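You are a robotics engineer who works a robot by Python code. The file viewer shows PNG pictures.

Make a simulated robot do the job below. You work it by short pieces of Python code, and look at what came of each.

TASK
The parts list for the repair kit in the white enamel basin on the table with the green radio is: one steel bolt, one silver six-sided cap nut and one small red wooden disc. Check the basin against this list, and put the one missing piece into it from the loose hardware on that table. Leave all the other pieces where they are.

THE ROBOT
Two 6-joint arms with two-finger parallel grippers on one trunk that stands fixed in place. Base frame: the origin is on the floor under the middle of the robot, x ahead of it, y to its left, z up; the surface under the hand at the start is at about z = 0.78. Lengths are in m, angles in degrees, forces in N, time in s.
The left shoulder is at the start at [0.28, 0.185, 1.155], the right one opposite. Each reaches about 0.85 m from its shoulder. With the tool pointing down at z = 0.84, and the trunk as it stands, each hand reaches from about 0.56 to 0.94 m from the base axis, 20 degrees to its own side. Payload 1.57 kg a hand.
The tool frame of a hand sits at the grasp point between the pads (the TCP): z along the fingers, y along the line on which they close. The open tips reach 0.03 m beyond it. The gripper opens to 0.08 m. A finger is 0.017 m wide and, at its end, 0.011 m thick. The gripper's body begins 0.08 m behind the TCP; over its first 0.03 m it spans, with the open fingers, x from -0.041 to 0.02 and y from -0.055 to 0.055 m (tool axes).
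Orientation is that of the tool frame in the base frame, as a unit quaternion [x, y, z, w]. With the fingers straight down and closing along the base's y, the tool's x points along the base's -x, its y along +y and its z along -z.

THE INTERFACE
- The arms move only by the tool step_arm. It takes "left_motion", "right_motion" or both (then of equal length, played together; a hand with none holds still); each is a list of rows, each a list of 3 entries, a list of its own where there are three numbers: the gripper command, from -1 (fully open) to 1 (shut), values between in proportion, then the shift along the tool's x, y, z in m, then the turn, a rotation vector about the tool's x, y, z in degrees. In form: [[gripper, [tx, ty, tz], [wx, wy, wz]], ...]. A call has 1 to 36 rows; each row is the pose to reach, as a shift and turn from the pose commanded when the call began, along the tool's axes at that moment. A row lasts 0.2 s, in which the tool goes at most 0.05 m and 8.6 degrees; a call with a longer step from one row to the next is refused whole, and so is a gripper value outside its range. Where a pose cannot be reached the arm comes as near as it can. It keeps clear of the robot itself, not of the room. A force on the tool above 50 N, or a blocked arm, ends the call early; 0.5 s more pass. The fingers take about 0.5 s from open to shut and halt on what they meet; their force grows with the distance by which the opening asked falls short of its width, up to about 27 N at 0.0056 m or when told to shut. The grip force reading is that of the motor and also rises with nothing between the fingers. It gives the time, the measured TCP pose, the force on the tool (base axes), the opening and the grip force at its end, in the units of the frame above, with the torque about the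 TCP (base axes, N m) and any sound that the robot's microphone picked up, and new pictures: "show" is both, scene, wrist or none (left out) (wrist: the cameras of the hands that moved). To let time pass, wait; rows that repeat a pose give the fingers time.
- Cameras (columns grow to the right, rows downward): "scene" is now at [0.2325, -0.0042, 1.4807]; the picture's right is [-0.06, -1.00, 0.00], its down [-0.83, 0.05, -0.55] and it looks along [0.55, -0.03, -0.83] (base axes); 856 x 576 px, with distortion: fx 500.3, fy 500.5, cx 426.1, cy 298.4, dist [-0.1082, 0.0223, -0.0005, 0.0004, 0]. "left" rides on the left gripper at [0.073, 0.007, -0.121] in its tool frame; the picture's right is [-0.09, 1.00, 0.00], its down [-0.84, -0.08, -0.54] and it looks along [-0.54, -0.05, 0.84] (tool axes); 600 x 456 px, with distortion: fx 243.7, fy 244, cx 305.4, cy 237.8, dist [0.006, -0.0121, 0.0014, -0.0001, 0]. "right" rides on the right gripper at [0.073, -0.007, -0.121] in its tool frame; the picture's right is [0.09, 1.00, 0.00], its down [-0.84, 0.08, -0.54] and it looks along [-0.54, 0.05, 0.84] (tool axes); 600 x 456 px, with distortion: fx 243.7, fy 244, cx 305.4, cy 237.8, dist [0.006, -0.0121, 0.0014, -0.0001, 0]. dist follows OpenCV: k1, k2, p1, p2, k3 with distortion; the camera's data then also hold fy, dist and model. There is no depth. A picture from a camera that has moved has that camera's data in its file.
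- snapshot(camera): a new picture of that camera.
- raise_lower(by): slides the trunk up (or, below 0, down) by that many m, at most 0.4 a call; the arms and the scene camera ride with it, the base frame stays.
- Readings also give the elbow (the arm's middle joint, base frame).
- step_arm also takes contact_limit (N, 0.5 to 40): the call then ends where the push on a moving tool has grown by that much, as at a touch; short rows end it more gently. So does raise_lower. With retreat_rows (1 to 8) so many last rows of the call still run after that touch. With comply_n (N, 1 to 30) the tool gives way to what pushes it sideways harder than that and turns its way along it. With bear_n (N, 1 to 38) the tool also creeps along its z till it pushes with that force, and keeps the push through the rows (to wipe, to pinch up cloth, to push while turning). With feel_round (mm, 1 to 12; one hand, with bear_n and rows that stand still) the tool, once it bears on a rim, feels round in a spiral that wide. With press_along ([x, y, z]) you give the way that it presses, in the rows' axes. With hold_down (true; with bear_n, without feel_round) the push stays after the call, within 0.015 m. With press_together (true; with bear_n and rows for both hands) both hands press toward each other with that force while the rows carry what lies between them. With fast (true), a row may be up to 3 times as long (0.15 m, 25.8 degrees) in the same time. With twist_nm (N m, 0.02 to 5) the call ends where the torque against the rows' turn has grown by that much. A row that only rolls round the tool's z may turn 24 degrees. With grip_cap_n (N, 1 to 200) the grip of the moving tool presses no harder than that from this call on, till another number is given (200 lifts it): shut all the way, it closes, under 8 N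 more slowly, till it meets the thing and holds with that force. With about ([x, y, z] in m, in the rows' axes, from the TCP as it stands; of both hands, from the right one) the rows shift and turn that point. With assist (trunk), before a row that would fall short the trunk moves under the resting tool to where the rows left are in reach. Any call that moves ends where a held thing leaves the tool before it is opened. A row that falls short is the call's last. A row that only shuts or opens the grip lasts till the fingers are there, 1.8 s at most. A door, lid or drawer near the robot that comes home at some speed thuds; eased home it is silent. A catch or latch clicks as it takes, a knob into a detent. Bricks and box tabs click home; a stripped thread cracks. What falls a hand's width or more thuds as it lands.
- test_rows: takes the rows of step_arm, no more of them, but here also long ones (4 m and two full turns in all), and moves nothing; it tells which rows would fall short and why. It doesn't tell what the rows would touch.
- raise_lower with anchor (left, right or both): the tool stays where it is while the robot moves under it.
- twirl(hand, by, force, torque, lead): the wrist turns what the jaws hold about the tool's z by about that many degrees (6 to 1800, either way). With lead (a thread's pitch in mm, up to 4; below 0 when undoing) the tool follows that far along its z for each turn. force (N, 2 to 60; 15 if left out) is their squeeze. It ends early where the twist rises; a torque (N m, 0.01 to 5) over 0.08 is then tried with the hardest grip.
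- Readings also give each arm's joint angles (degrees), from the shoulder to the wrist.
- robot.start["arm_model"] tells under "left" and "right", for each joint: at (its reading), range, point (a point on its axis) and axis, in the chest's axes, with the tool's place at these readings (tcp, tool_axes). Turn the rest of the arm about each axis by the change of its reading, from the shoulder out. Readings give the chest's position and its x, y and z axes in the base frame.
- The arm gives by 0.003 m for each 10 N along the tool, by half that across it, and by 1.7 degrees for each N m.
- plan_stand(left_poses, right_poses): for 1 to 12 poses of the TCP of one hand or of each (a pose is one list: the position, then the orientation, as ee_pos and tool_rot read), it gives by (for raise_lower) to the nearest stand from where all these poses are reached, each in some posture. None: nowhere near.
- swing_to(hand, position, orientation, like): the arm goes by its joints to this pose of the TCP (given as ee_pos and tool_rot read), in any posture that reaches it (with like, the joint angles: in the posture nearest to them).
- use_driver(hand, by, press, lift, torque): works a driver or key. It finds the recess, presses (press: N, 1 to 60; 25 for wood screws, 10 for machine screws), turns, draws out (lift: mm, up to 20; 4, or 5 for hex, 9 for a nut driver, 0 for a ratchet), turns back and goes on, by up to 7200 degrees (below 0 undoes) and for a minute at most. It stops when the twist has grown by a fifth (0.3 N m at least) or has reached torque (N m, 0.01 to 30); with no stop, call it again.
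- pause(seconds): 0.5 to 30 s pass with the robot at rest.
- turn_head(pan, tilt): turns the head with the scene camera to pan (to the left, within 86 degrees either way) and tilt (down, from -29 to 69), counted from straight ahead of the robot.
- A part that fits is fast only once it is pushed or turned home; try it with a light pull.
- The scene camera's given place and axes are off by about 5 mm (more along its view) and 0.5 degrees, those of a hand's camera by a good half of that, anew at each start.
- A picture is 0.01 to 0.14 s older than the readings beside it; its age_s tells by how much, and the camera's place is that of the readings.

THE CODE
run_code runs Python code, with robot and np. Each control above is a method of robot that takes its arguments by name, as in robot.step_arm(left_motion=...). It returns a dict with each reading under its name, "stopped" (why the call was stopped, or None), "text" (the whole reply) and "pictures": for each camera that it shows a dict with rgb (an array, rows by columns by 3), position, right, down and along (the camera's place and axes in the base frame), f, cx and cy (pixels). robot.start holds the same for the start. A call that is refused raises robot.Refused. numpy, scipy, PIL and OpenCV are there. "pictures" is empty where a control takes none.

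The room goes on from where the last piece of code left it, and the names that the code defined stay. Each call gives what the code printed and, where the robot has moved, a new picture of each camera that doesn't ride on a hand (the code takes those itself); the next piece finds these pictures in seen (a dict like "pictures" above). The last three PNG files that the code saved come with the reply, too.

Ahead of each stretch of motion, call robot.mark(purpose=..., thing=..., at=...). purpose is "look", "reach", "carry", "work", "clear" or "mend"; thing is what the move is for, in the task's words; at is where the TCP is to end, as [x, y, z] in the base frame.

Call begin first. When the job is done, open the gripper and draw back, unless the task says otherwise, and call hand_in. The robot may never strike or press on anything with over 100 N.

Request:
begin()

```text
The code runs in /workdir/runs/start0.
time_s: 0.0
left_ee_pos: [0.5343, 0.259, 1.1572]
left_tool_rot: [0.0, 1.0, 0.0, -0.001]
left_contact_force: [-0.2, -0.5, 0.3]
left_ft_torque: [-0.01, 0.01, -0.01]
left_opening: 0.0798
left_finger_force: 0.2
left_joint angles: [16.1, -7.8, 0.0, 125.4, 0.0, 62.4, -16.1]
left_elbow: [0.2715, 0.1808, 1.4843]
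right_ee_pos: [0.5618, -0.175, 1.1189]
right_tool_rot: [0.0, 1.0, 0.0, 0.001]
right_contact_force: [0.0, 0.0, -0.9]
right_ft_torque: [-0.02, 0.01, 0.02]
right_opening: 0.08
right_finger_force: 0.1
right_joint angles: [-2.2, -1.8, 0.0, 127.4, 0.0, 54.5, 2.2]
right_elbow: [0.3043, -0.1822, 1.4877]
trunk travel left (down, up): [-0.75, 0.24]
chest position: [0.2801, 0.0002, 1.1548]
chest axes: [[1.0, -0.0004, -0.0001], [0.0004, 1.0, 0.0], [0.0001, 0.0, 1.0]]
head pan, tilt: [-3.3, 56.5]
at 0 s; pictures: scene
```

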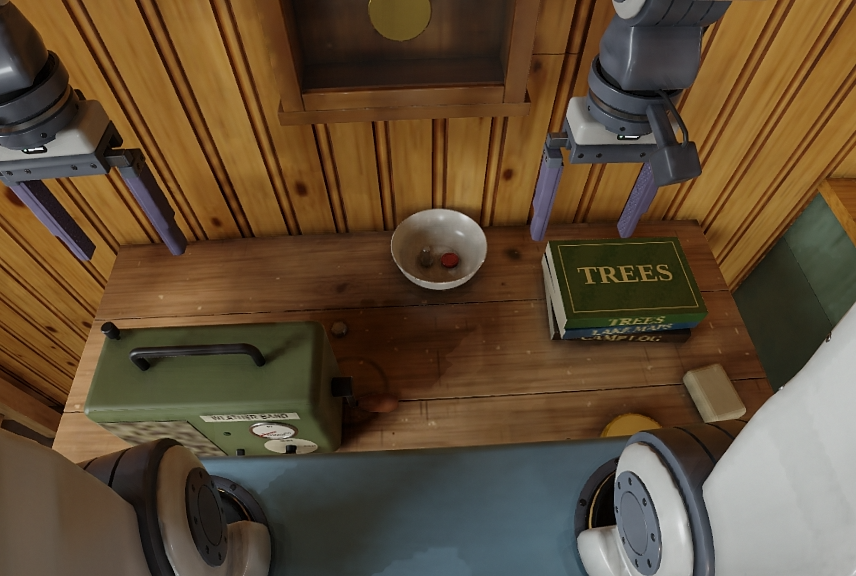

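```python
from PIL import Image
import cv2
s=robot.start
print(s.keys())
p=s['pictures']['scene']
print({k:v for k,v in p.items() if k!='rgb'})
im=Image.fromarray(p['rgb'])
im.save('scene0.png')
im.crop((380,190,500,310)).resize((960,960),Image.BICUBIC).save('c1.png')
im.crop((290,290,470,460)).resize((1080,1020),Image.BICUBIC).save('c2.png')
print(s['text'])
print(s['arm_model'])
```

```text
dict_keys(['stopped', 'text', 'time_s', 'left_ee_pos', 'left_tool_rot', 'left_contact_force', 'left_ft_torque', 'left_opening', 'left_finger_force', 'left_joint angles', 'left_elbow', 'right_ee_pos', 'right_tool_rot', 'right_contact_force', 'right_ft_torque', 'right_opening', 'right_finger_force', 'right_joint angles', 'right_elbow', 'trunk travel left (down, up)', 'chest position', 'chest axes', 'head pan, tilt', 'pictures', 'arm_model'])
{'position': array([ 0.2325, -0.0042,  1.4807]), 'right': array([-0.0574, -0.9983,  0.    ]), 'down': array([-0.8323,  0.0479, -0.5523]), 'along': array([ 0.5513, -0.0317, -0.8337]), 'f': 500.3, 'cx': 426.1, 'cy': 298.4, 'fy': 500.5, 'dist': array([-0.1082,  0.0223, -0.0005,  0.0004,  0.    ]), 'model': 'radial', 'age_s': 0.128}
time_s: 0.0
left_ee_pos: [0.5343, 0.259, 1.1572]
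left_tool_rot: [0.0, 1.0, 0.0, -0.001]
left_contact_force: [-0.2, -0.5, 0.3]
left_ft_torque: [-0.01, 0.01, -0.01]
left_opening: 0.0798
left_finger_force: 0.2
left_joint angles: [16.1, -7.8, 0.0, 125.4, 0.0, 62.4, -16.1]
left_elbow: [0.2715, 0.1808, 1.4843]
right_ee_pos: [0.5618, -0.175, 1.1189]
right_tool_rot: [0.0, 1.0, 0.0, 0.001]
right_contact_force: [0.0, 0.0, -0.9]
right_ft_torque: [-0.02, 0.01, 0.02]
right_opening: 0.08
right_finger_force: 0.1
right_joint angles: [-2.2, -1.8, 0.0, 127.4, 0.0, 54.5, 2.2]
right_elbow: [0.3043, -0.1822, 1.4877]
trunk travel left (down, up): [-0.75, 0.24]
chest position: [0.2801, 0.0002, 1.1548]
chest axes: [[1.0, -0.0004, -0.0001], [0.0004, 1.0, 0.0], [0.0001, 0.0, 1.0]]
head pan, tilt: [-3.3, 56.5]
{'left': {'at': [16.07, -7.82, 0.0, 125.38, -0.01, 62.44, -16.09], 'range': [[-112.0, 112.0], [-18.0, 155.0], [0.0, 0.0], [2.0, 147.0], [-164.0, 164.0], [-115.0, 115.0], [-172.0, 172.0]], 'point': [[-0.0001, 0.185, -0.0999], [-0.0001, 0.185, 0.0001], [-0.013, 0.1813, 0.0978], [-0.0093, 0.1823, 0.3305], [0.0859, 0.2098, 0.3188], [0.2548, 0.2584, 0.2272], [0.2548, 0.2584, 0.1572]], 'axis': [[-0.0001, 0.0, 1.0], [-0.2767, 0.9609, 0.0], [0.0, 0.0, 0.0], [-0.2767, 0.9609, 0.0], [-0.852, -0.2454, 0.4625], [-0.2767, 0.961, 0.0001], [-0.0001, -0.0001, 1.0]], 'slides': [False, False, False, False, False, False, False], 'tcp': [0.2548, 0.2584, 0.0022], 'tool_axes': [[-1.0, 0.0004, -0.0001], [0.0004, 1.0, 0.0001], [0.0001, 0.0001, -1.0]]}, 'right': {'at': [-2.2, -1.85, 0.0, 127.35, -0.01, 54.51, 2.23], 'range': [[-112.0, 112.0], [-18.0, 155.0], [0.0, 0.0], [2.0, 147.0], [-164.0, 164.0], [-115.0, 115.0], [-172.0, 172.0]], 'point': [[-0.0001, -0.185, -0.0999], [-0.0001, -0.185, 0.0001], [-0.0033, -0.1851, 0.0986], [0.0247, -0.1841, 0.3297], [0.1212, -0.1804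, 0.3044], [0.2824, -0.1742, 0.1894], [0.2824, -0.1742, 0.1194]], 'axis': [[0.0001, 0.0, -1.0], [-0.0384, 0.9993, 0.0], [0.0, 0.0, 0.0], [-0.0384, 0.9993, 0.0], [0.8135, 0.0312, -0.5807], [-0.0384, 0.9993, -0.0001], [-0.0002, -0.0001, -1.0]], 'slides': [False, False, False, False, False, False, False], 'tcp': [0.2824, -0.1742, -0.0356], 'tool_axes': [[-1.0, 0.0005, 0.0002], [0.0005, 1.0, -0.0001], [-0.0002, -0.0001, -1.0]]}}
at 0 s; pictures: scene0.png, c1.png, c2.png
```

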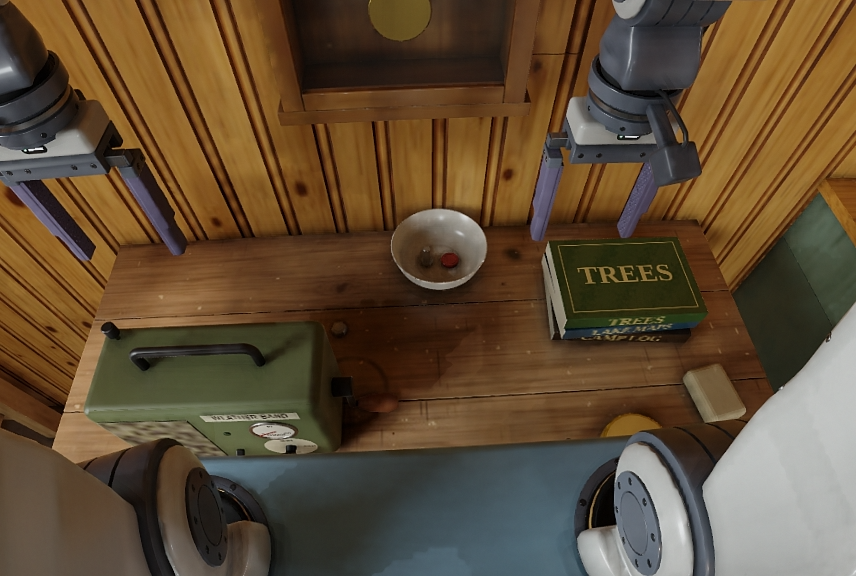

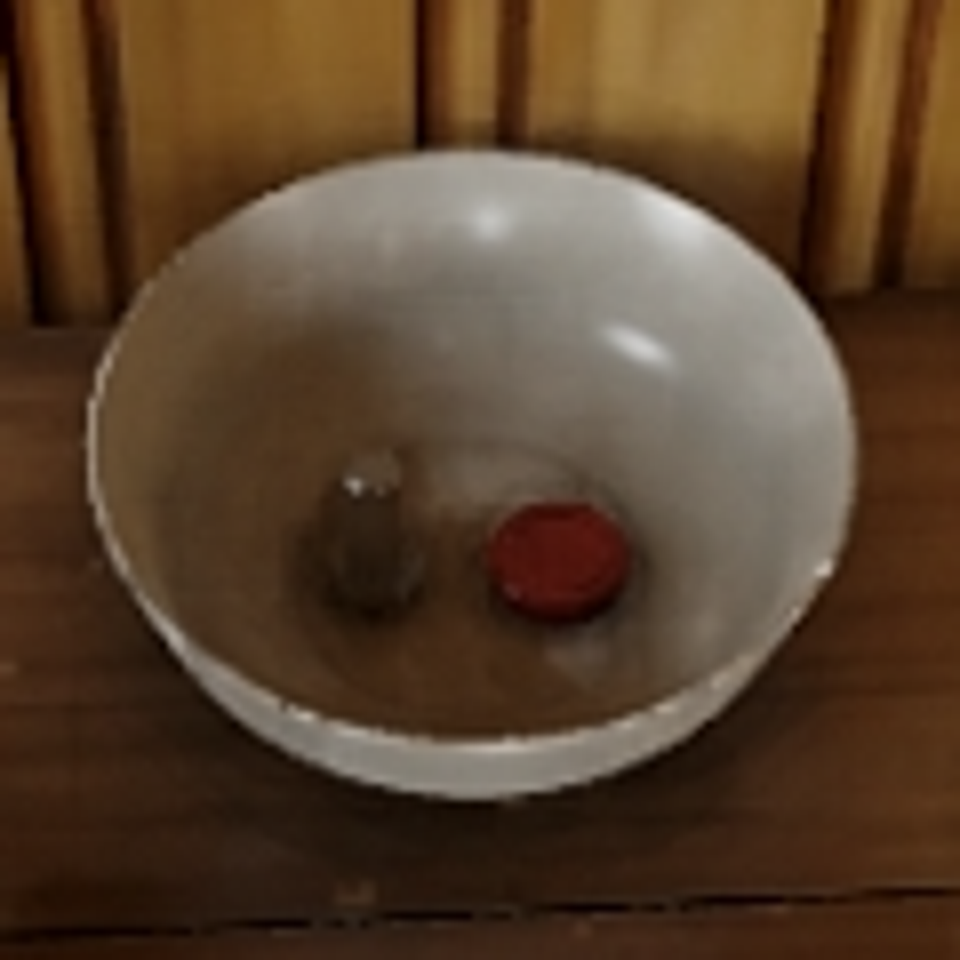

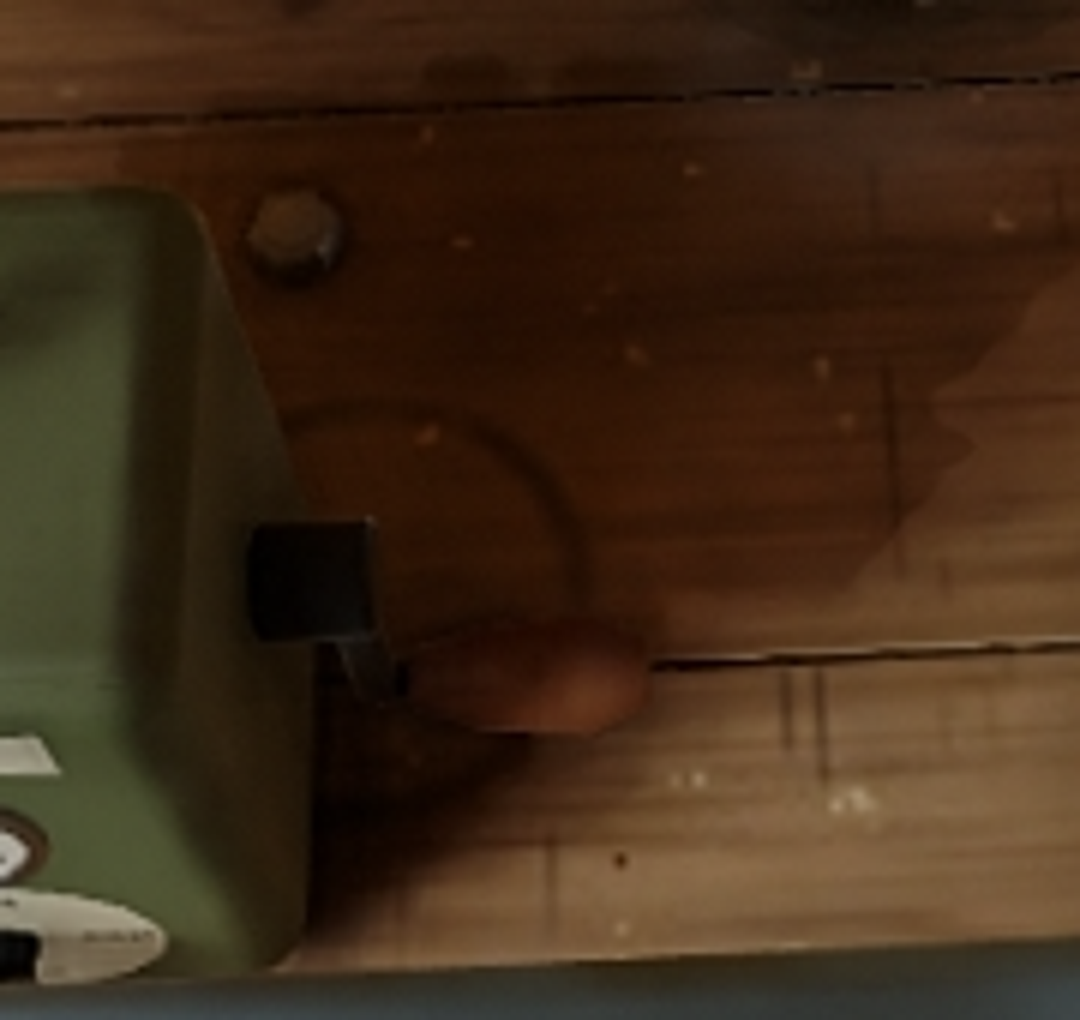

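```python
L=robot.snapshot(camera='left'); R=robot.snapshot(camera='right')
for n,r in (('left',L),('right',R)):
    p=r['pictures'][n]
    print({k:v for k,v in p.items() if k!='rgb'})
    Image.fromarray(p['rgb']).resize((1200,912),Image.BICUBIC).save(n+'0.png')
```

```text
{'position': array([0.4612, 0.2652, 1.2779]), 'right': array([ 0.0935,  0.9956, -0.0019]), 'down': array([ 0.8372, -0.0776,  0.5414]), 'along': array([ 0.5389, -0.0523, -0.8407]), 'f': 243.7, 'cx': 305.4, 'cy': 237.8, 'fy': 244.0, 'dist': array([ 0.006 , -0.0121,  0.0014, -0.0001,  0.    ]), 'model': 'radial', 'age_s': 0.119}
{'position': array([ 0.4902, -0.1815,  1.2394]), 'right': array([-9.110e-02,  9.958e-01, -1.000e-04]), 'down': array([0.837 , 0.0766, 0.5418]), 'along': array([ 0.5397,  0.0493, -0.8405]), 'f': 243.7, 'cx': 305.4, 'cy': 237.8, 'fy': 244.0, 'dist': array([ 0.006 , -0.0121,  0.0014, -0.0001,  0.    ]), 'model': 'radial', 'age_s': 0.128}
at 0 s; pictures: left0.png, right0.png
```

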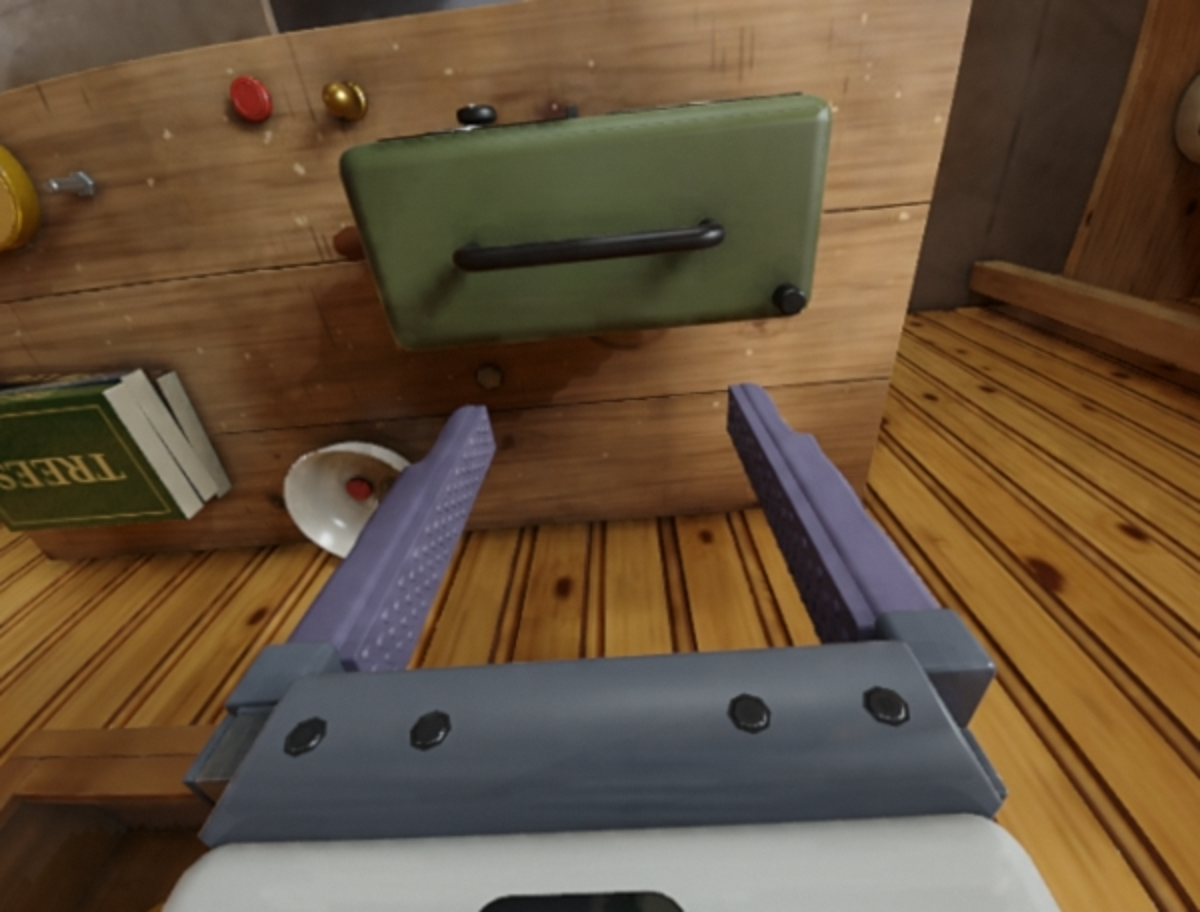

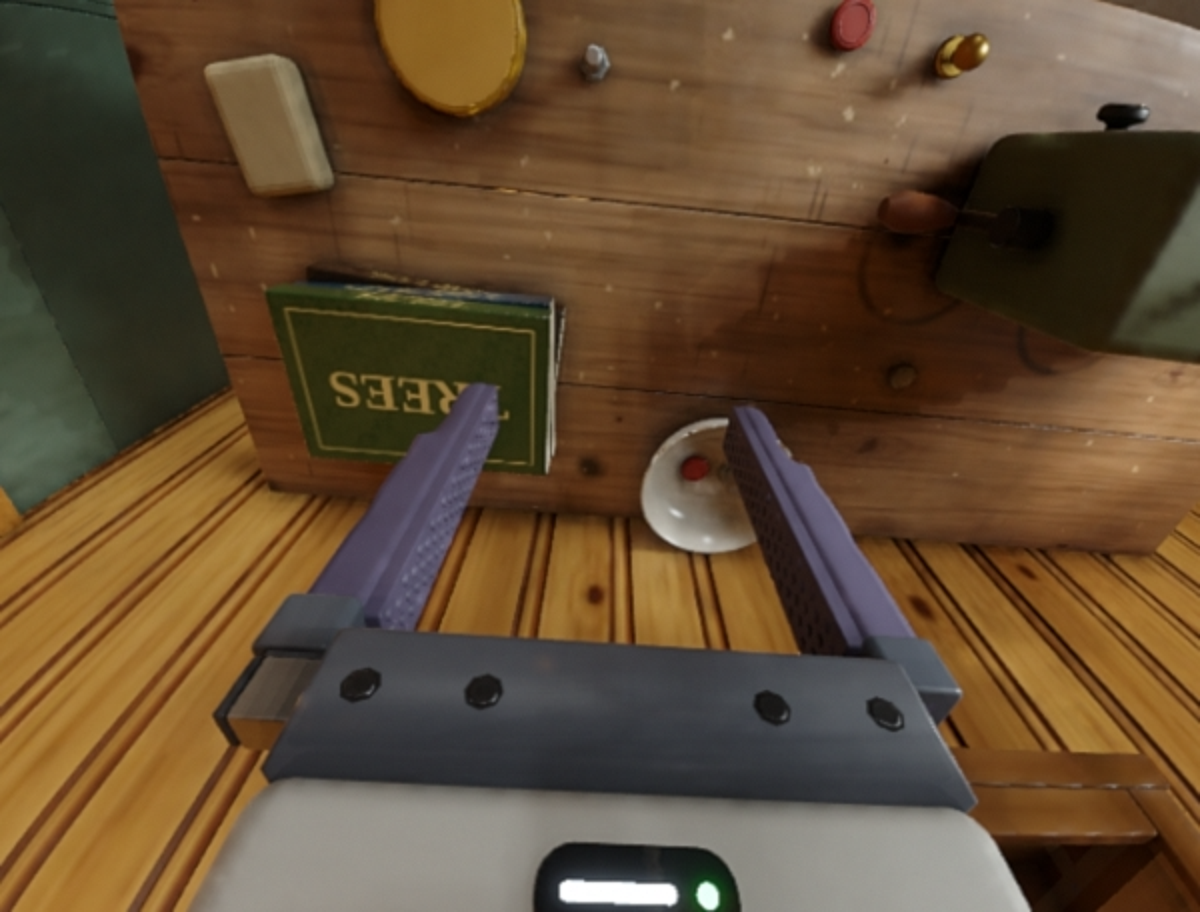

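```python
S0=s['pictures']['scene']; L0=L['pictures']['left']; R0=R['pictures']['right']
def ray(p,u,v):
    K=np.array([[p['f'],0,p['cx']],[0,p['fy'],p['cy']],[0,0,1]])
    x,y=cv2.undistortPoints(np.array([[[u,v]]],float),K,np.array(p['dist'],float)).ravel()
    d=p['right']*x+p['down']*y+p['along']
    return np.array(p['position']),d/np.linalg.norm(d)
def onz(p,u,v,z):
    o,d=ray(p,u,v); return o+d*(z-o[2])/d[2]
def tri(*obs):
    A=np.zeros((3,3));b=np.zeros(3);rs=[ray(*o) for o in obs]
    for o,d in rs:
        M=np.eye(3)-np.outer(d,d);A+=M;b+=M@o
    X=np.linalg.solve(A,b)
    return X,[float(np.linalg.norm(np.cross(X-o,d))) for o,d in rs]
def proj(p,X):
    X=np.array(X,float)-p['position']
    c=np.array([X@p['right'],X@p['down'],X@p['along']])
    K=np.array([[p['f'],0,p['cx']],[0,p['fy'],p['cy']],[0,0,1]])
    return cv2.projectPoints(c.reshape(1,3),np.zeros(3),np.zeros(3),K,np.array(p['dist'],float))[0].ravel()
def crop(p,u,v,h=20,k=12,g=1.0):
    a=np.array(Image.fromarray(p['rgb']).crop((u-h,v-h,u+h,v+h)).resize((2*h*k,2*h*k),Image.LANCZOS)).astype(float)/255
    return (np.clip(a**g,0,1)*255).astype(np.uint8)
row1=np.hstack([crop(S0,427,258,g=.6),crop(S0,339,329,g=.6),crop(R0,360,236,g=.6)])
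row2=np.hstack([crop(L0,36,92,g=.8),crop(R0,298,31,g=.8),crop(L0,244,188,g=.6)])
row3=np.hstack([crop(R0,451,188,g=.6),crop(R0,481,28,g=.8),crop(L0,172,50,g=.8)])
Image.fromarray(np.vstack([row1,row2,row3])).save('z.png')
print('nut',tri((S0,339.5,328),(L0,244,188),(R0,451,188)))
print('disc in basin',tri((S0,449.5,259.5),(L0,179.5,244),(R0,347.5,233.5)))
print('bolt',tri((L0,41,92),(R0,298,33)))
print('loose disc',tri((L0,125,49),(R0,427,12)))
print('brass',tri((L0,170,48),(R0,487,24)))
```

```text
nut (array([0.63960582, 0.11480339, 0.78843477]), [0.003887938422362303, 0.0025399067933538676, 0.0016501821844737087])
disc in basin (array([ 0.75945943, -0.0695139 ,  0.79610875]), [0.006438391554409479, 0.002979317757811336, 0.004440082504199254])
bolt (array([ 0.43079452, -0.19750042,  0.78940064]), [0.002562073050417277, 0.002562073050417145])
loose disc (array([ 0.39038096, -0.0205014 ,  0.78724818]), [0.0021424716897081313, 0.002142471689708162])
brass (array([0.39832282, 0.06008516, 0.80463959]), [0.0008540386215589336, 0.0008540386215589882])
at 0 s; pictures: z.png
```

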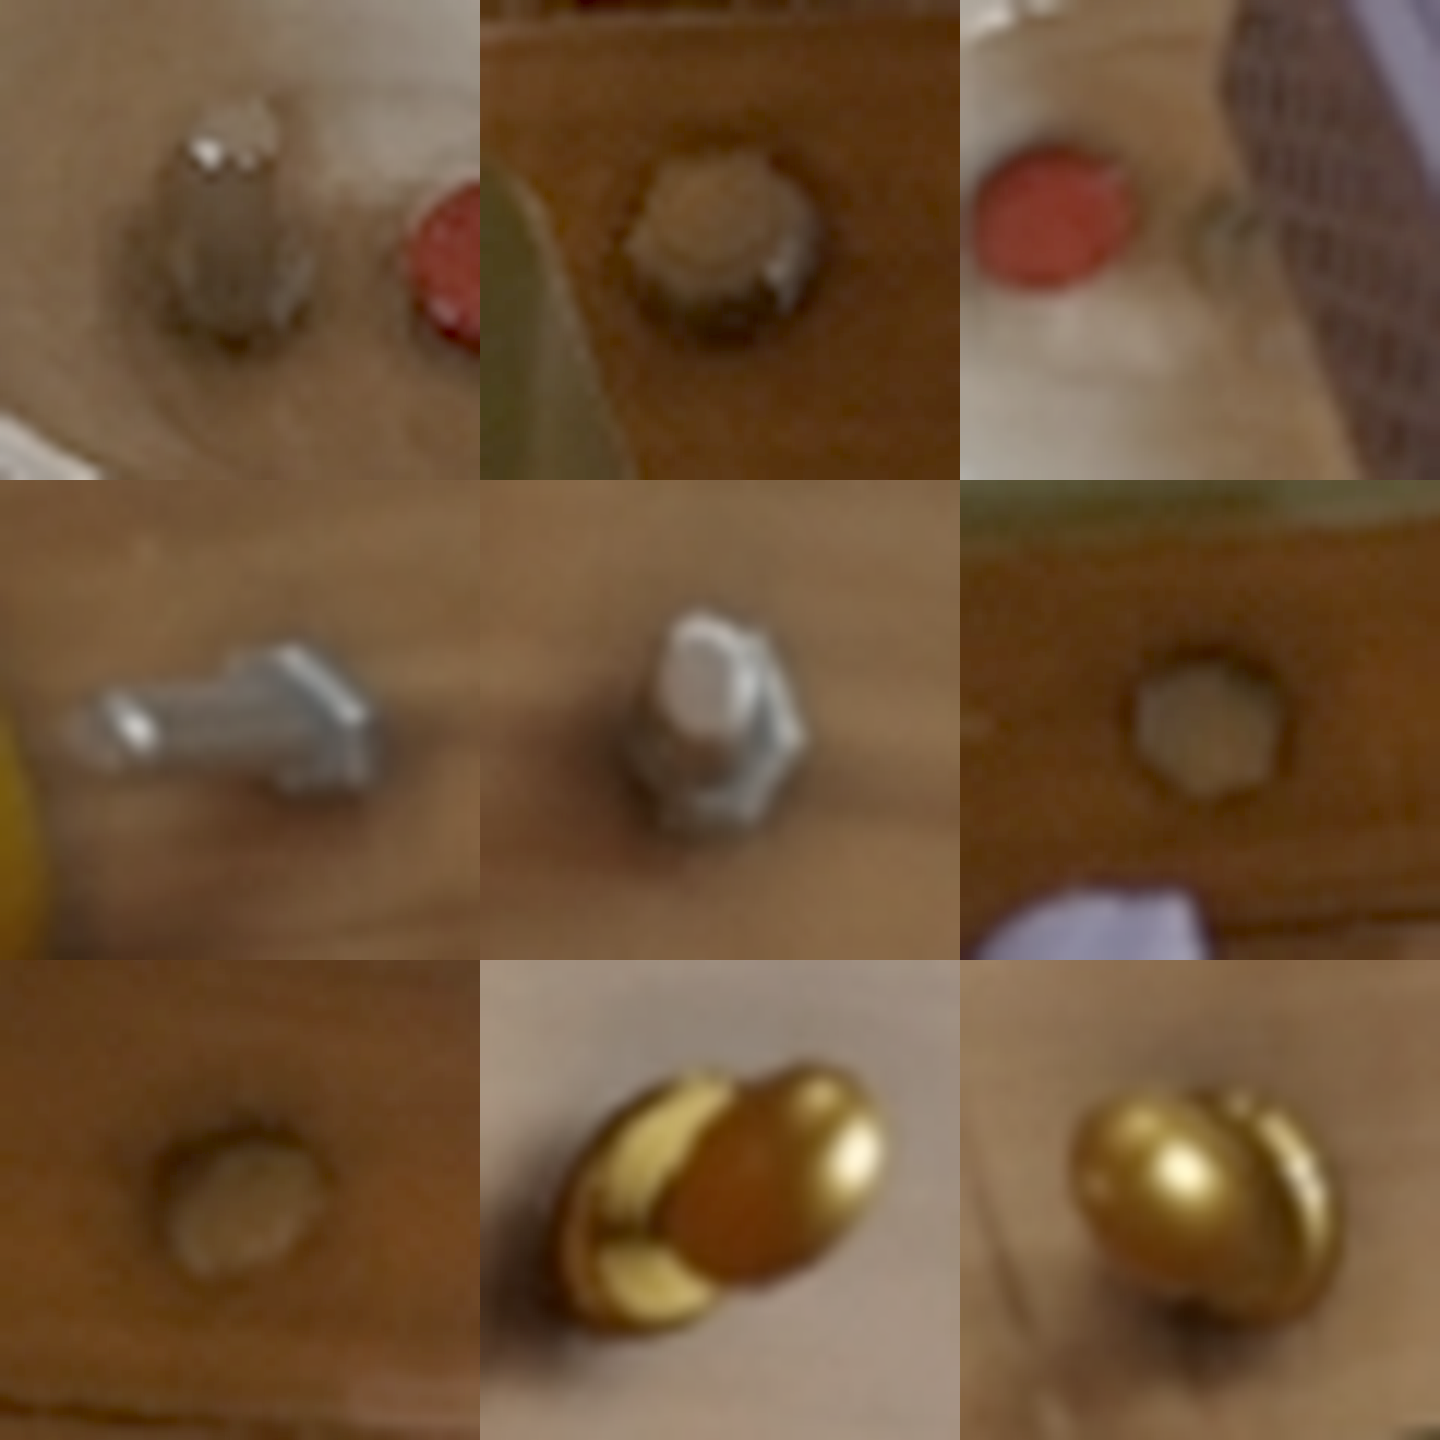

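```python
Image.fromarray(S0['rgb']).crop((70,290,420,470)).resize((1400,720),Image.BICUBIC).save('a.png')
Image.fromarray(L0['rgb']).crop((130,20,450,290)).resize((1280,1080),Image.BICUBIC).save('b.png')
Image.fromarray(R0['rgb']).crop((300,20,600,290)).resize((1200,1080),Image.BICUBIC).save('c.png')
print('radio antenna knob',tri((S0,109,327),(L0,395,150)))
print('handle right',tri((S0,252,348),(L0,231,130)))
print('handle left',tri((S0,135,353),(L0,358,118)))
print('far right top corner',tri((S0,320,324),(L0,201,172)))
print('crank tip',tri((S0,398,403),(L0,167,121),(R0,439,105)))
```

```text
radio antenna knob (array([0.54008734, 0.36064502, 0.98360843]), [0.002395090269455815, 0.002395090269455743])
handle right (array([0.50074373, 0.177308  , 0.98773207]), [0.0022660896432331605, 0.0022660896432330955])
handle left (array([0.50192509, 0.31650832, 0.98590258]), [0.002495469149866011, 0.0024954691498662225])
far right top corner (array([0.55432488, 0.11017601, 0.94561081]), [0.0012809000179363848, 0.0012809000179364544])
crank tip (array([0.498566  , 0.02190627, 0.81854868]), [0.0022579339983438518, 0.0024328018811771678, 0.003989194061384245])
at 0 s; pictures: a.png, b.png, c.png
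```

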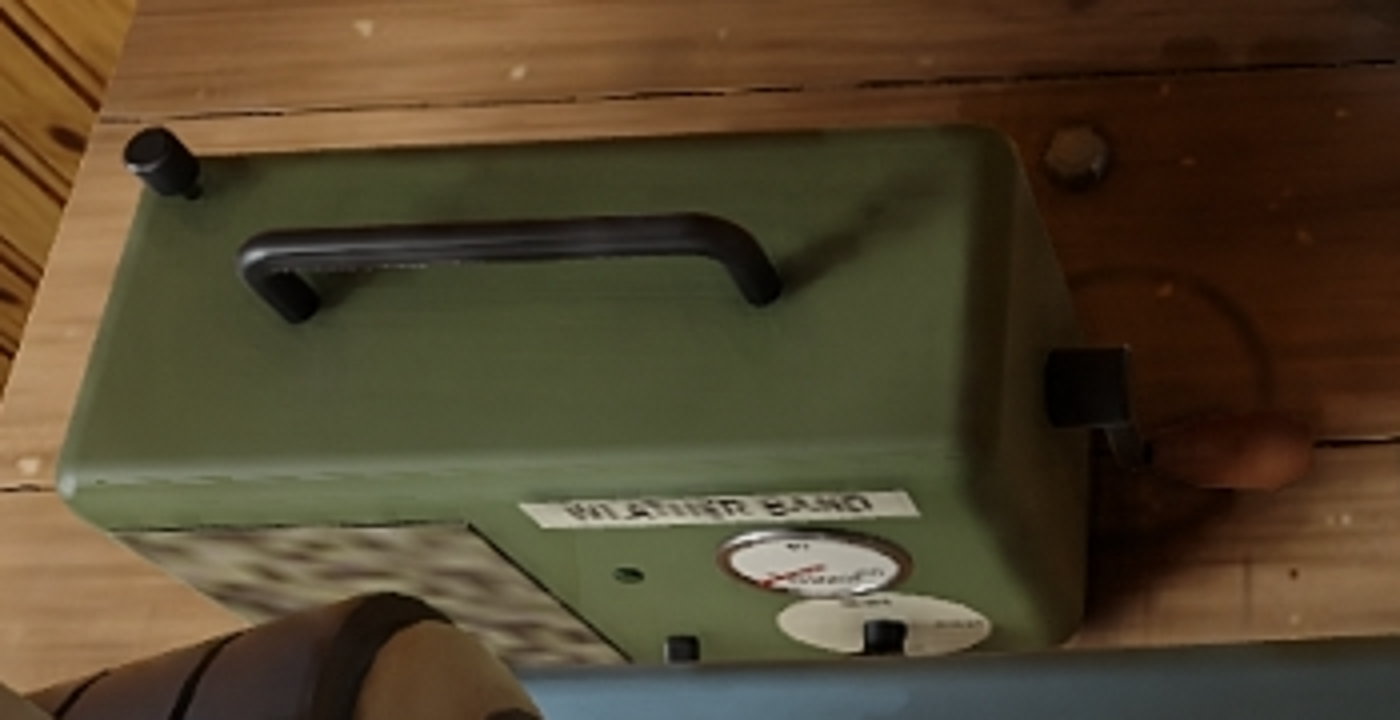

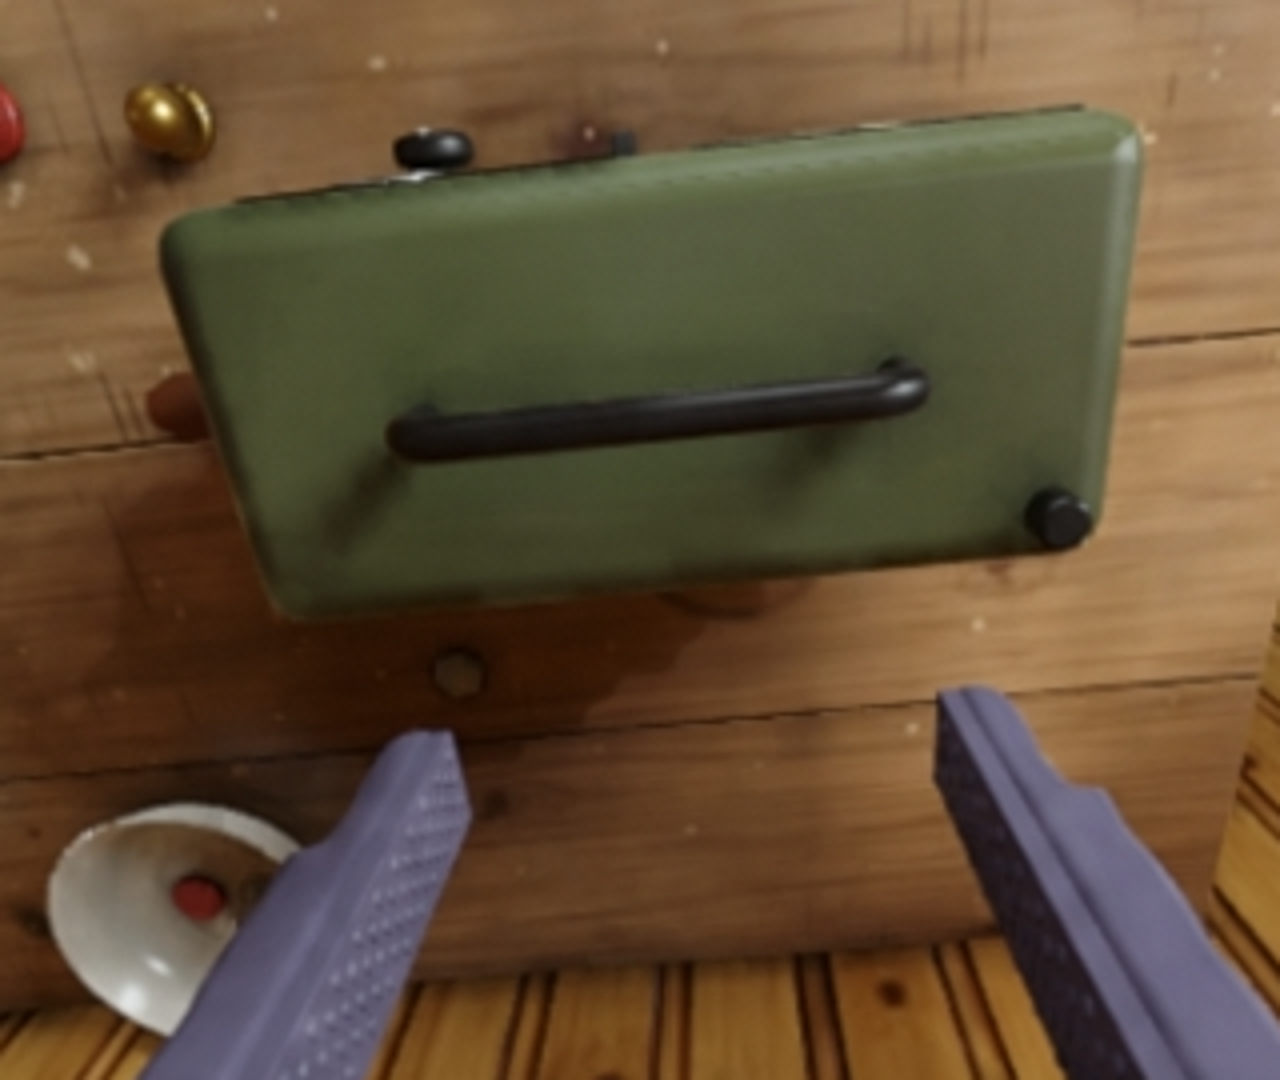

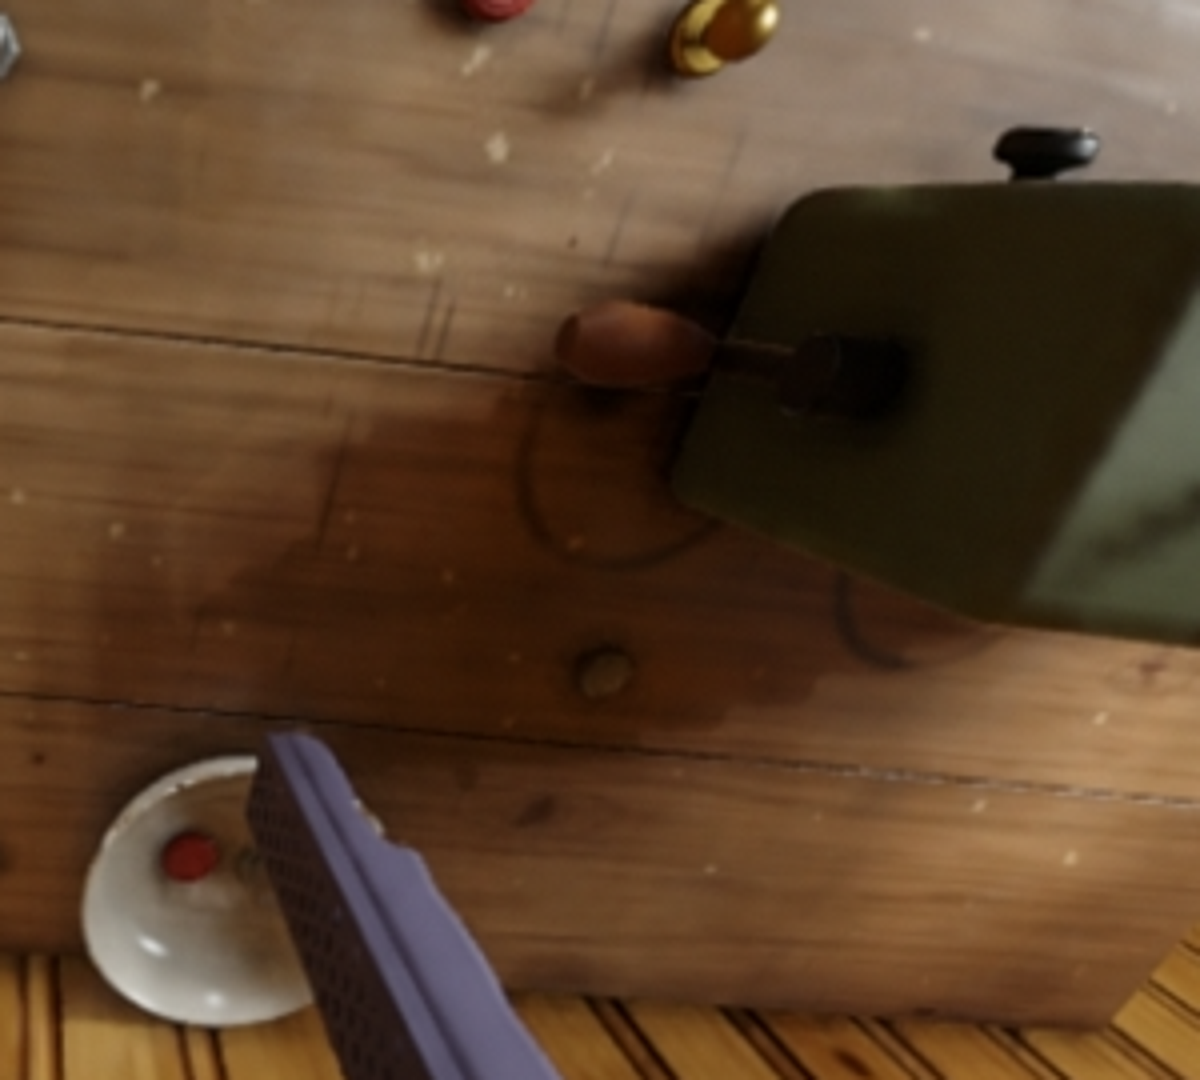

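```python
Image.fromarray(S0['rgb']).crop((250,0,570,200)).resize((1280,800),Image.BICUBIC).save('a.png')
Image.fromarray(L0['rgb']).crop((0,320,160,456)).resize((1120,952),Image.BICUBIC).save('b.png')
Image.fromarray(R0['rgb']).crop((440,320,600,456)).resize((1120,952),Image.BICUBIC).save('c.png')
for uv in [(120,246),(300,236),(520,226),(696,220)]: print('table back',onz(S0,*uv,0.78))
for uv in [(235,265),(380,253),(25,279)]: print('table back L',onz(L0,*uv,0.78))
for uv in [(135,243),(300,258),(575,276)]: print('table back R',onz(R0,*uv,0.78))
print('corner',tri((S0,120,246),(R0,577,276)), tri((S0,696,220),(R0,135,243),(L0,25,279)))
```

```text
table back [0.84737618 0.54003865 0.78      ]
table back [0.84726482 0.19394838 0.78      ]
table back [ 0.84779745 -0.21542792  0.78      ]
table back [ 0.84819613 -0.56572986  0.78      ]
table back L [0.84746287 0.04285069 0.78      ]
table back L [0.84311929 0.417766   0.78      ]
table back L [ 0.84224634 -0.55319934  0.78      ]
table back R [ 0.83402818 -0.53892848  0.78      ]
table back R [ 0.84296971 -0.16211127  0.78      ]
table back R [0.83595381 0.53354812 0.78      ]
corner (array([0.83421661, 0.53054831, 0.78863584]), [0.004230786464020318, 0.004230786464020279]) (array([ 0.8401462 , -0.55111511,  0.78130199]), [0.010628148830338316, 0.01060514291269591, 0.0010436010480679985])
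at 0 s; pictures: a.png, b.png, c.png
```

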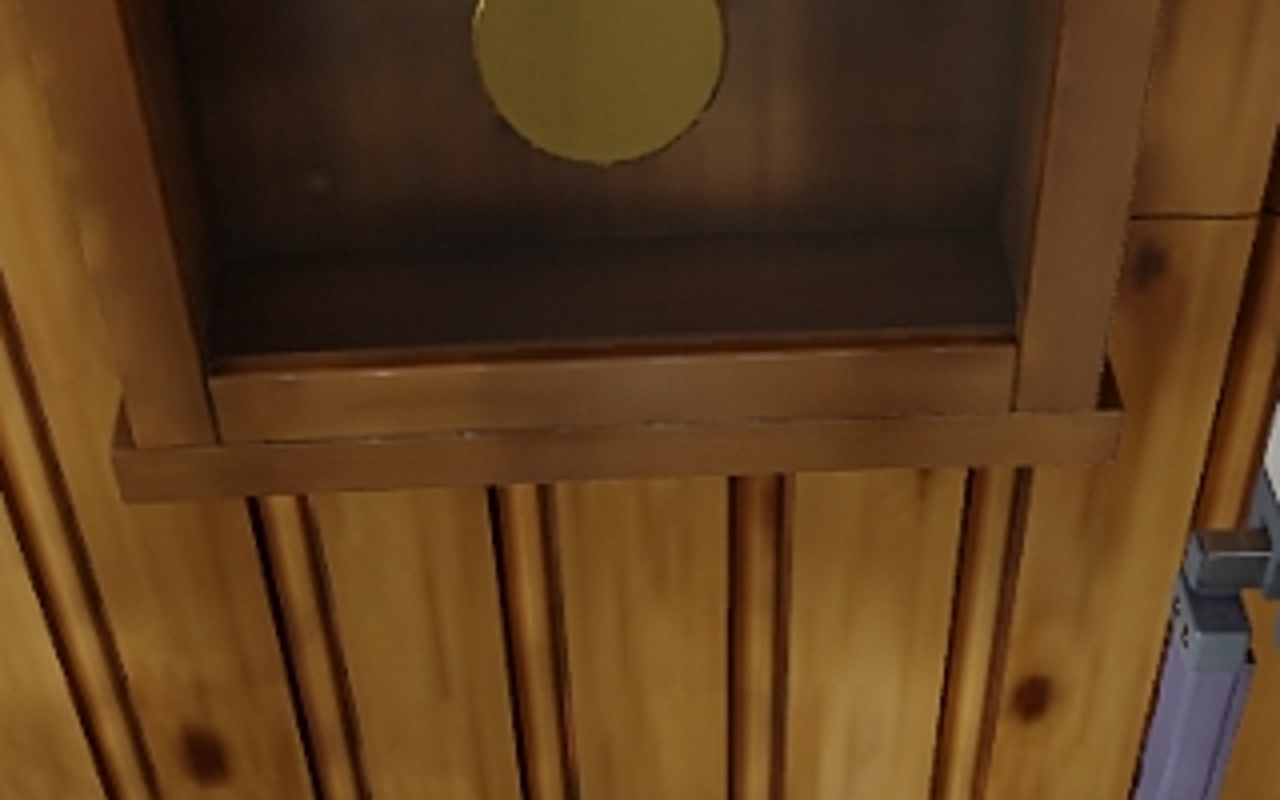

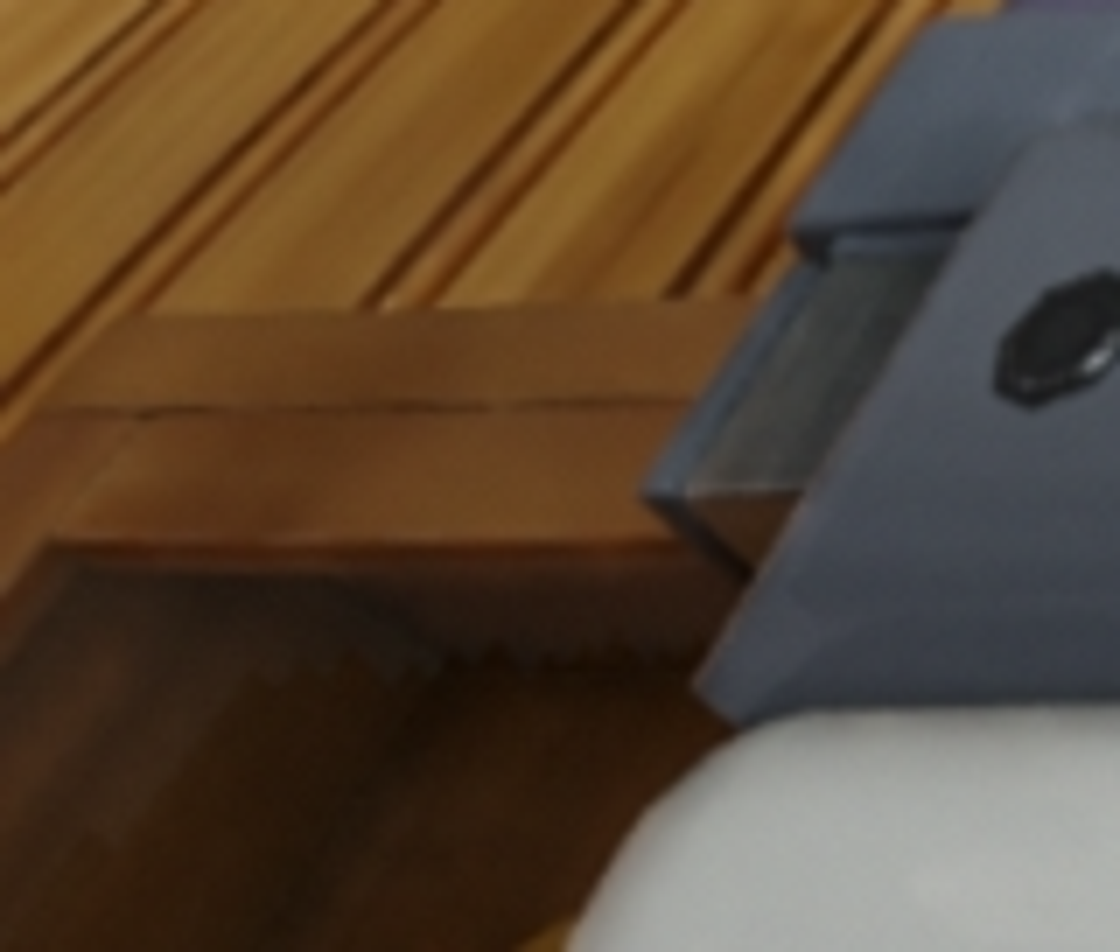

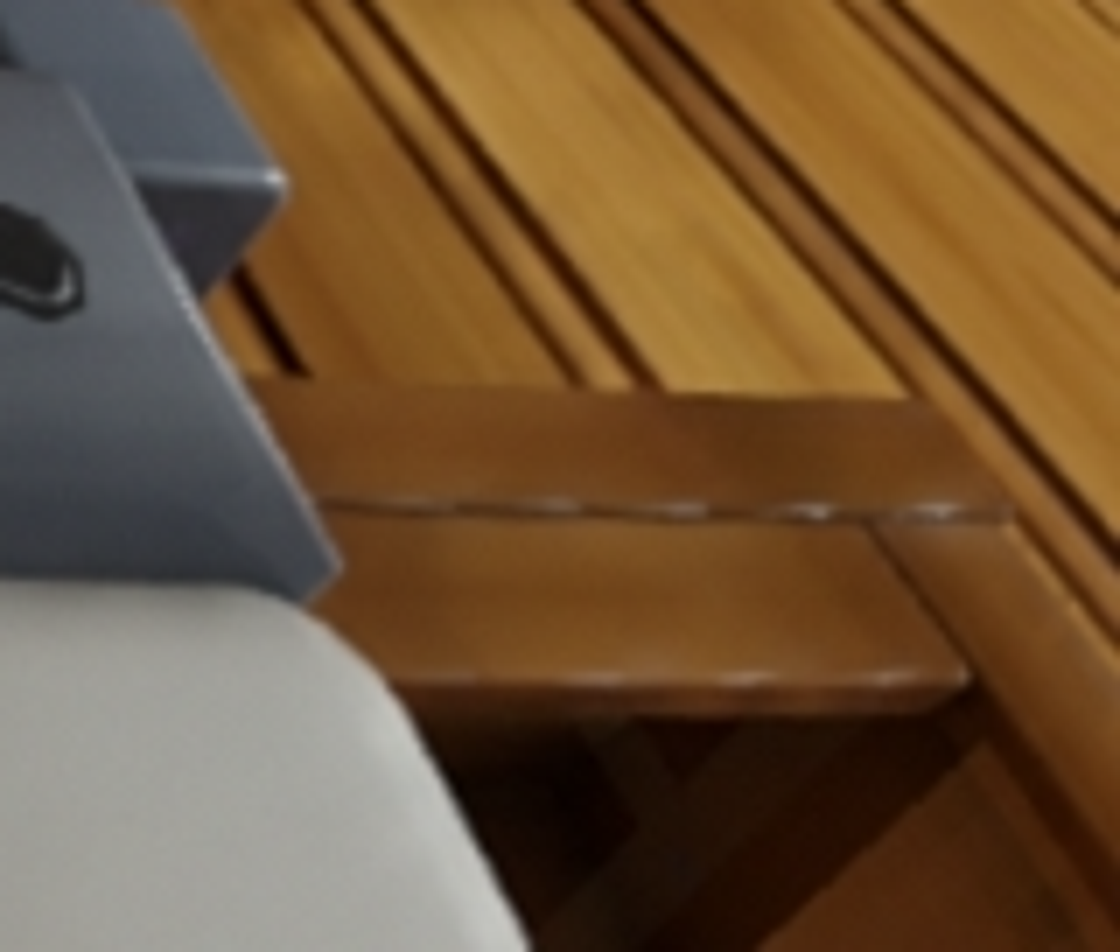

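```python
print('clock left bottom',tri((S0,250+121/4,502/4),(R0,440+930/7,320+400/7)))
print('clock right bottom',tri((S0,250+1115/4,461/4),(L0,115/7,320+318/7)))
print('clock left inner',tri((S0,250+212/4,377/4),(R0,440+968/7,320+680/7)))
print('clock right inner',tri((S0,250+1015/4,342/4),(L0,48/7,320+540/7)))
from scipy.optimize import least_squares
rimS=[(380+x/8,190+y/8) for x,y in [(88,450),(130,295),(270,192),(470,150),(680,200),(820,330),(858,460),(825,570),(680,700),(470,745),(290,712),(140,595)]]
rimL=[(130+x/4,20+y/4) for x,y in [(48,900),(75,845),(140,818),(70,965),(150,1025)]]
rimR=[(300+x/4,20+y/4) for x,y in [(84,910),(105,840),(170,788),(120,990),(220,1025),(300,1010)]]
def res(q):
    r=[]
    for p,pts in ((S0,rimS),(L0,rimL),(R0,rimR)):
        for u,v in pts:
            X=onz(p,u,v,q[2]); r.append(np.hypot(X[0]-q[0],X[1]-q[1])-q[3])
    return r
f=least_squares(res,[.75,-.05,.84,.07]);print(f.x,np.round(f.fun,4))
print('basin bolt base',onz(S0,427,262,0.79),'disc',onz(S0,449.5,259,0.796))
for p,uv in ((S0,(339,327)),(L0,(244.4,188.5)),(R0,(451.2,188.5))):
    print([np.round(onz(p,*uv,z),4) for z in (0.785,0.795)])
```

```text
clock left bottom (array([0.74087387, 0.14361677, 1.10018501]), [0.003228546528883718, 0.0032285465288836358])
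clock right bottom (array([ 0.74662595, -0.16070715,  1.09943574]), [0.0010483931426111107, 0.0010483931426113406])
clock left inner (array([0.73827096, 0.10779292, 1.14276898]), [0.003576943586214631, 0.0035769435862146822])
clock right inner (array([ 0.74104556, -0.12312887,  1.14514654]), [0.0013330188875455306, 0.001333018887545554])
[ 0.76288482 -0.05285872  0.83824483  0.07808842] [-0.0017  0.0015  0.0017  0.0038  0.0052  0.005   0.0052  0.0039  0.0018
 -0.0001 -0.0004 -0.0019 -0.0026 -0.0015  0.0016 -0.0025 -0.0032 -0.0061
 -0.0019  0.0004 -0.0064 -0.0031  0.0012]
basin bolt base [ 0.76499164 -0.03638847  0.79      ] disc [ 0.76468839 -0.07542594  0.796     ]
[array([0.6454, 0.1128, 0.785 ]), array([0.6394, 0.1111, 0.795 ])]
[array([0.6409, 0.1169, 0.785 ]), array([0.6372, 0.1199, 0.795 ])]
[array([0.6411, 0.1196, 0.785 ]), array([0.6378, 0.113 , 0.795 ])]
at 0 s; pictures: none, as the robot has not moved
```

```python
from scipy.spatial.transform import Rotation as Rot, Slerp
def topview(p,c,z,half=0.03,n=480,g=0.6):
    # picture up = +x, picture left = +y
    t=np.linspace(half,-half,n); X,Y=np.meshgrid(c[0]+t,c[1]+t,indexing='ij')
    P=np.stack([X,Y,np.full_like(X,z)],-1).reshape(-1,3)-p['position']
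    C=np.stack([P@p['right'],P@p['down'],P@p['along']],-1)
    K=np.array([[p['f'],0,p['cx']],[0,p['fy'],p['cy']],[0,0,1]])
    uv=cv2.projectPoints(C,np.zeros(3),np.zeros(3),K,np.array(p['dist'],float))[0].reshape(n,n,2).astype(np.float32)
    a=cv2.remap(np.ascontiguousarray(p['rgb']),uv[...,0],uv[...,1],cv2.INTER_CUBIC)/255.
    return (np.clip(a,0,1)**g*255).astype(np.uint8)
Image.fromarray(np.hstack([topview(p,(0.639,0.116),0.793) for p in (S0,L0,R0)])).save('a.png')
print('radio bottom corner',onz(R0,300+672/4,20+490/4,0.785), onz(R0,300+800/4,20+195/4,0.785))
for uv in [(130+320/4,20+620/4),(130+700/4,20+585/4),(130+270/4,20+590/4),(130+200/4,20+400/4)]: print('L top',onz(L0,*uv,0.948))
for uv in [(70+900/4,290+126/4),(70+500/4,290+145/4),(70+1010/4,290+140/4)]: print('S top',onz(S0,*uv,0.948))
print('back edge',tri((R0,300+985/4,20+622/4),(S0,70+990/4,290+128/4),(L0,130+290/4,20+615/4)))
def ori(yaw,tilt):
    return Rot.from_euler('z',yaw,degrees=True)*Rot.from_euler('y',-tilt,degrees=True)*Rot.from_quat([0,1,0,0])
print(ori(60,15).as_matrix().T.round(3))
def to_rows(p0,R0_,poses,grips):
    return [[float(g),[float(a) for a in R0_.inv().apply(np.array(p)-p0)],[float(a) for a in (R0_.inv()*r).as_rotvec(degrees=True)]] for (p,r),g in zip(poses,grips)]
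cur_p=np.array(s['right_ee_pos']);cur_R=Rot.from_quat(s['right_tool_rot'])
Rg=ori(60,12); tip=np.array([0.640,0.116,0.785]); zg=Rg.as_matrix()[:,2]
Rb=ori(10,22); tb=np.array([0.735,-0.055,0.795]); zb=Rb.as_matrix()[:,2]
poses=[(tip-0.12*zg,Rg),(tip-0.03*zg,Rg),(tip-0.12*zg,Rg),(tb-0.11*zb,Rb),(tb-0.03*zb,Rb)]
print(robot.test_rows(right_motion=to_rows(cur_p,cur_R,poses,[0]*5))['text'])
```

```text
radio bottom corner [0.55515031 0.11410541 0.785     ] [0.44492741 0.11611295 0.785     ]
L top [0.55772919 0.12306497 0.948     ]
L top [0.55791773 0.25491847 0.948     ]
L top [0.54597952 0.10930477 0.948     ]
L top [0.48678175 0.10721631 0.948     ]
S top [0.5595974 0.1409957 0.948    ]
S top [0.55937046 0.26887435 0.948     ]
S top [0.55263505 0.10606305 0.948     ]
back edge (array([0.55550495, 0.11400953, 0.95277044]), [0.0030318575840621994, 0.002509464717423463, 0.0021012545882924828])
[[-0.483 -0.837 -0.259]
 [-0.866  0.5    0.   ]
 [ 0.129  0.224 -0.966]]
right hand would fall short: row 4 (row 4: the arm can't take that pose from this posture; short by 0.07 m and 21.0 degrees; another posture of the arm reaches the last pose; with assist the robot looks for a place from which the rows are in reach)
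at 0 s; pictures: scene, a.png
```

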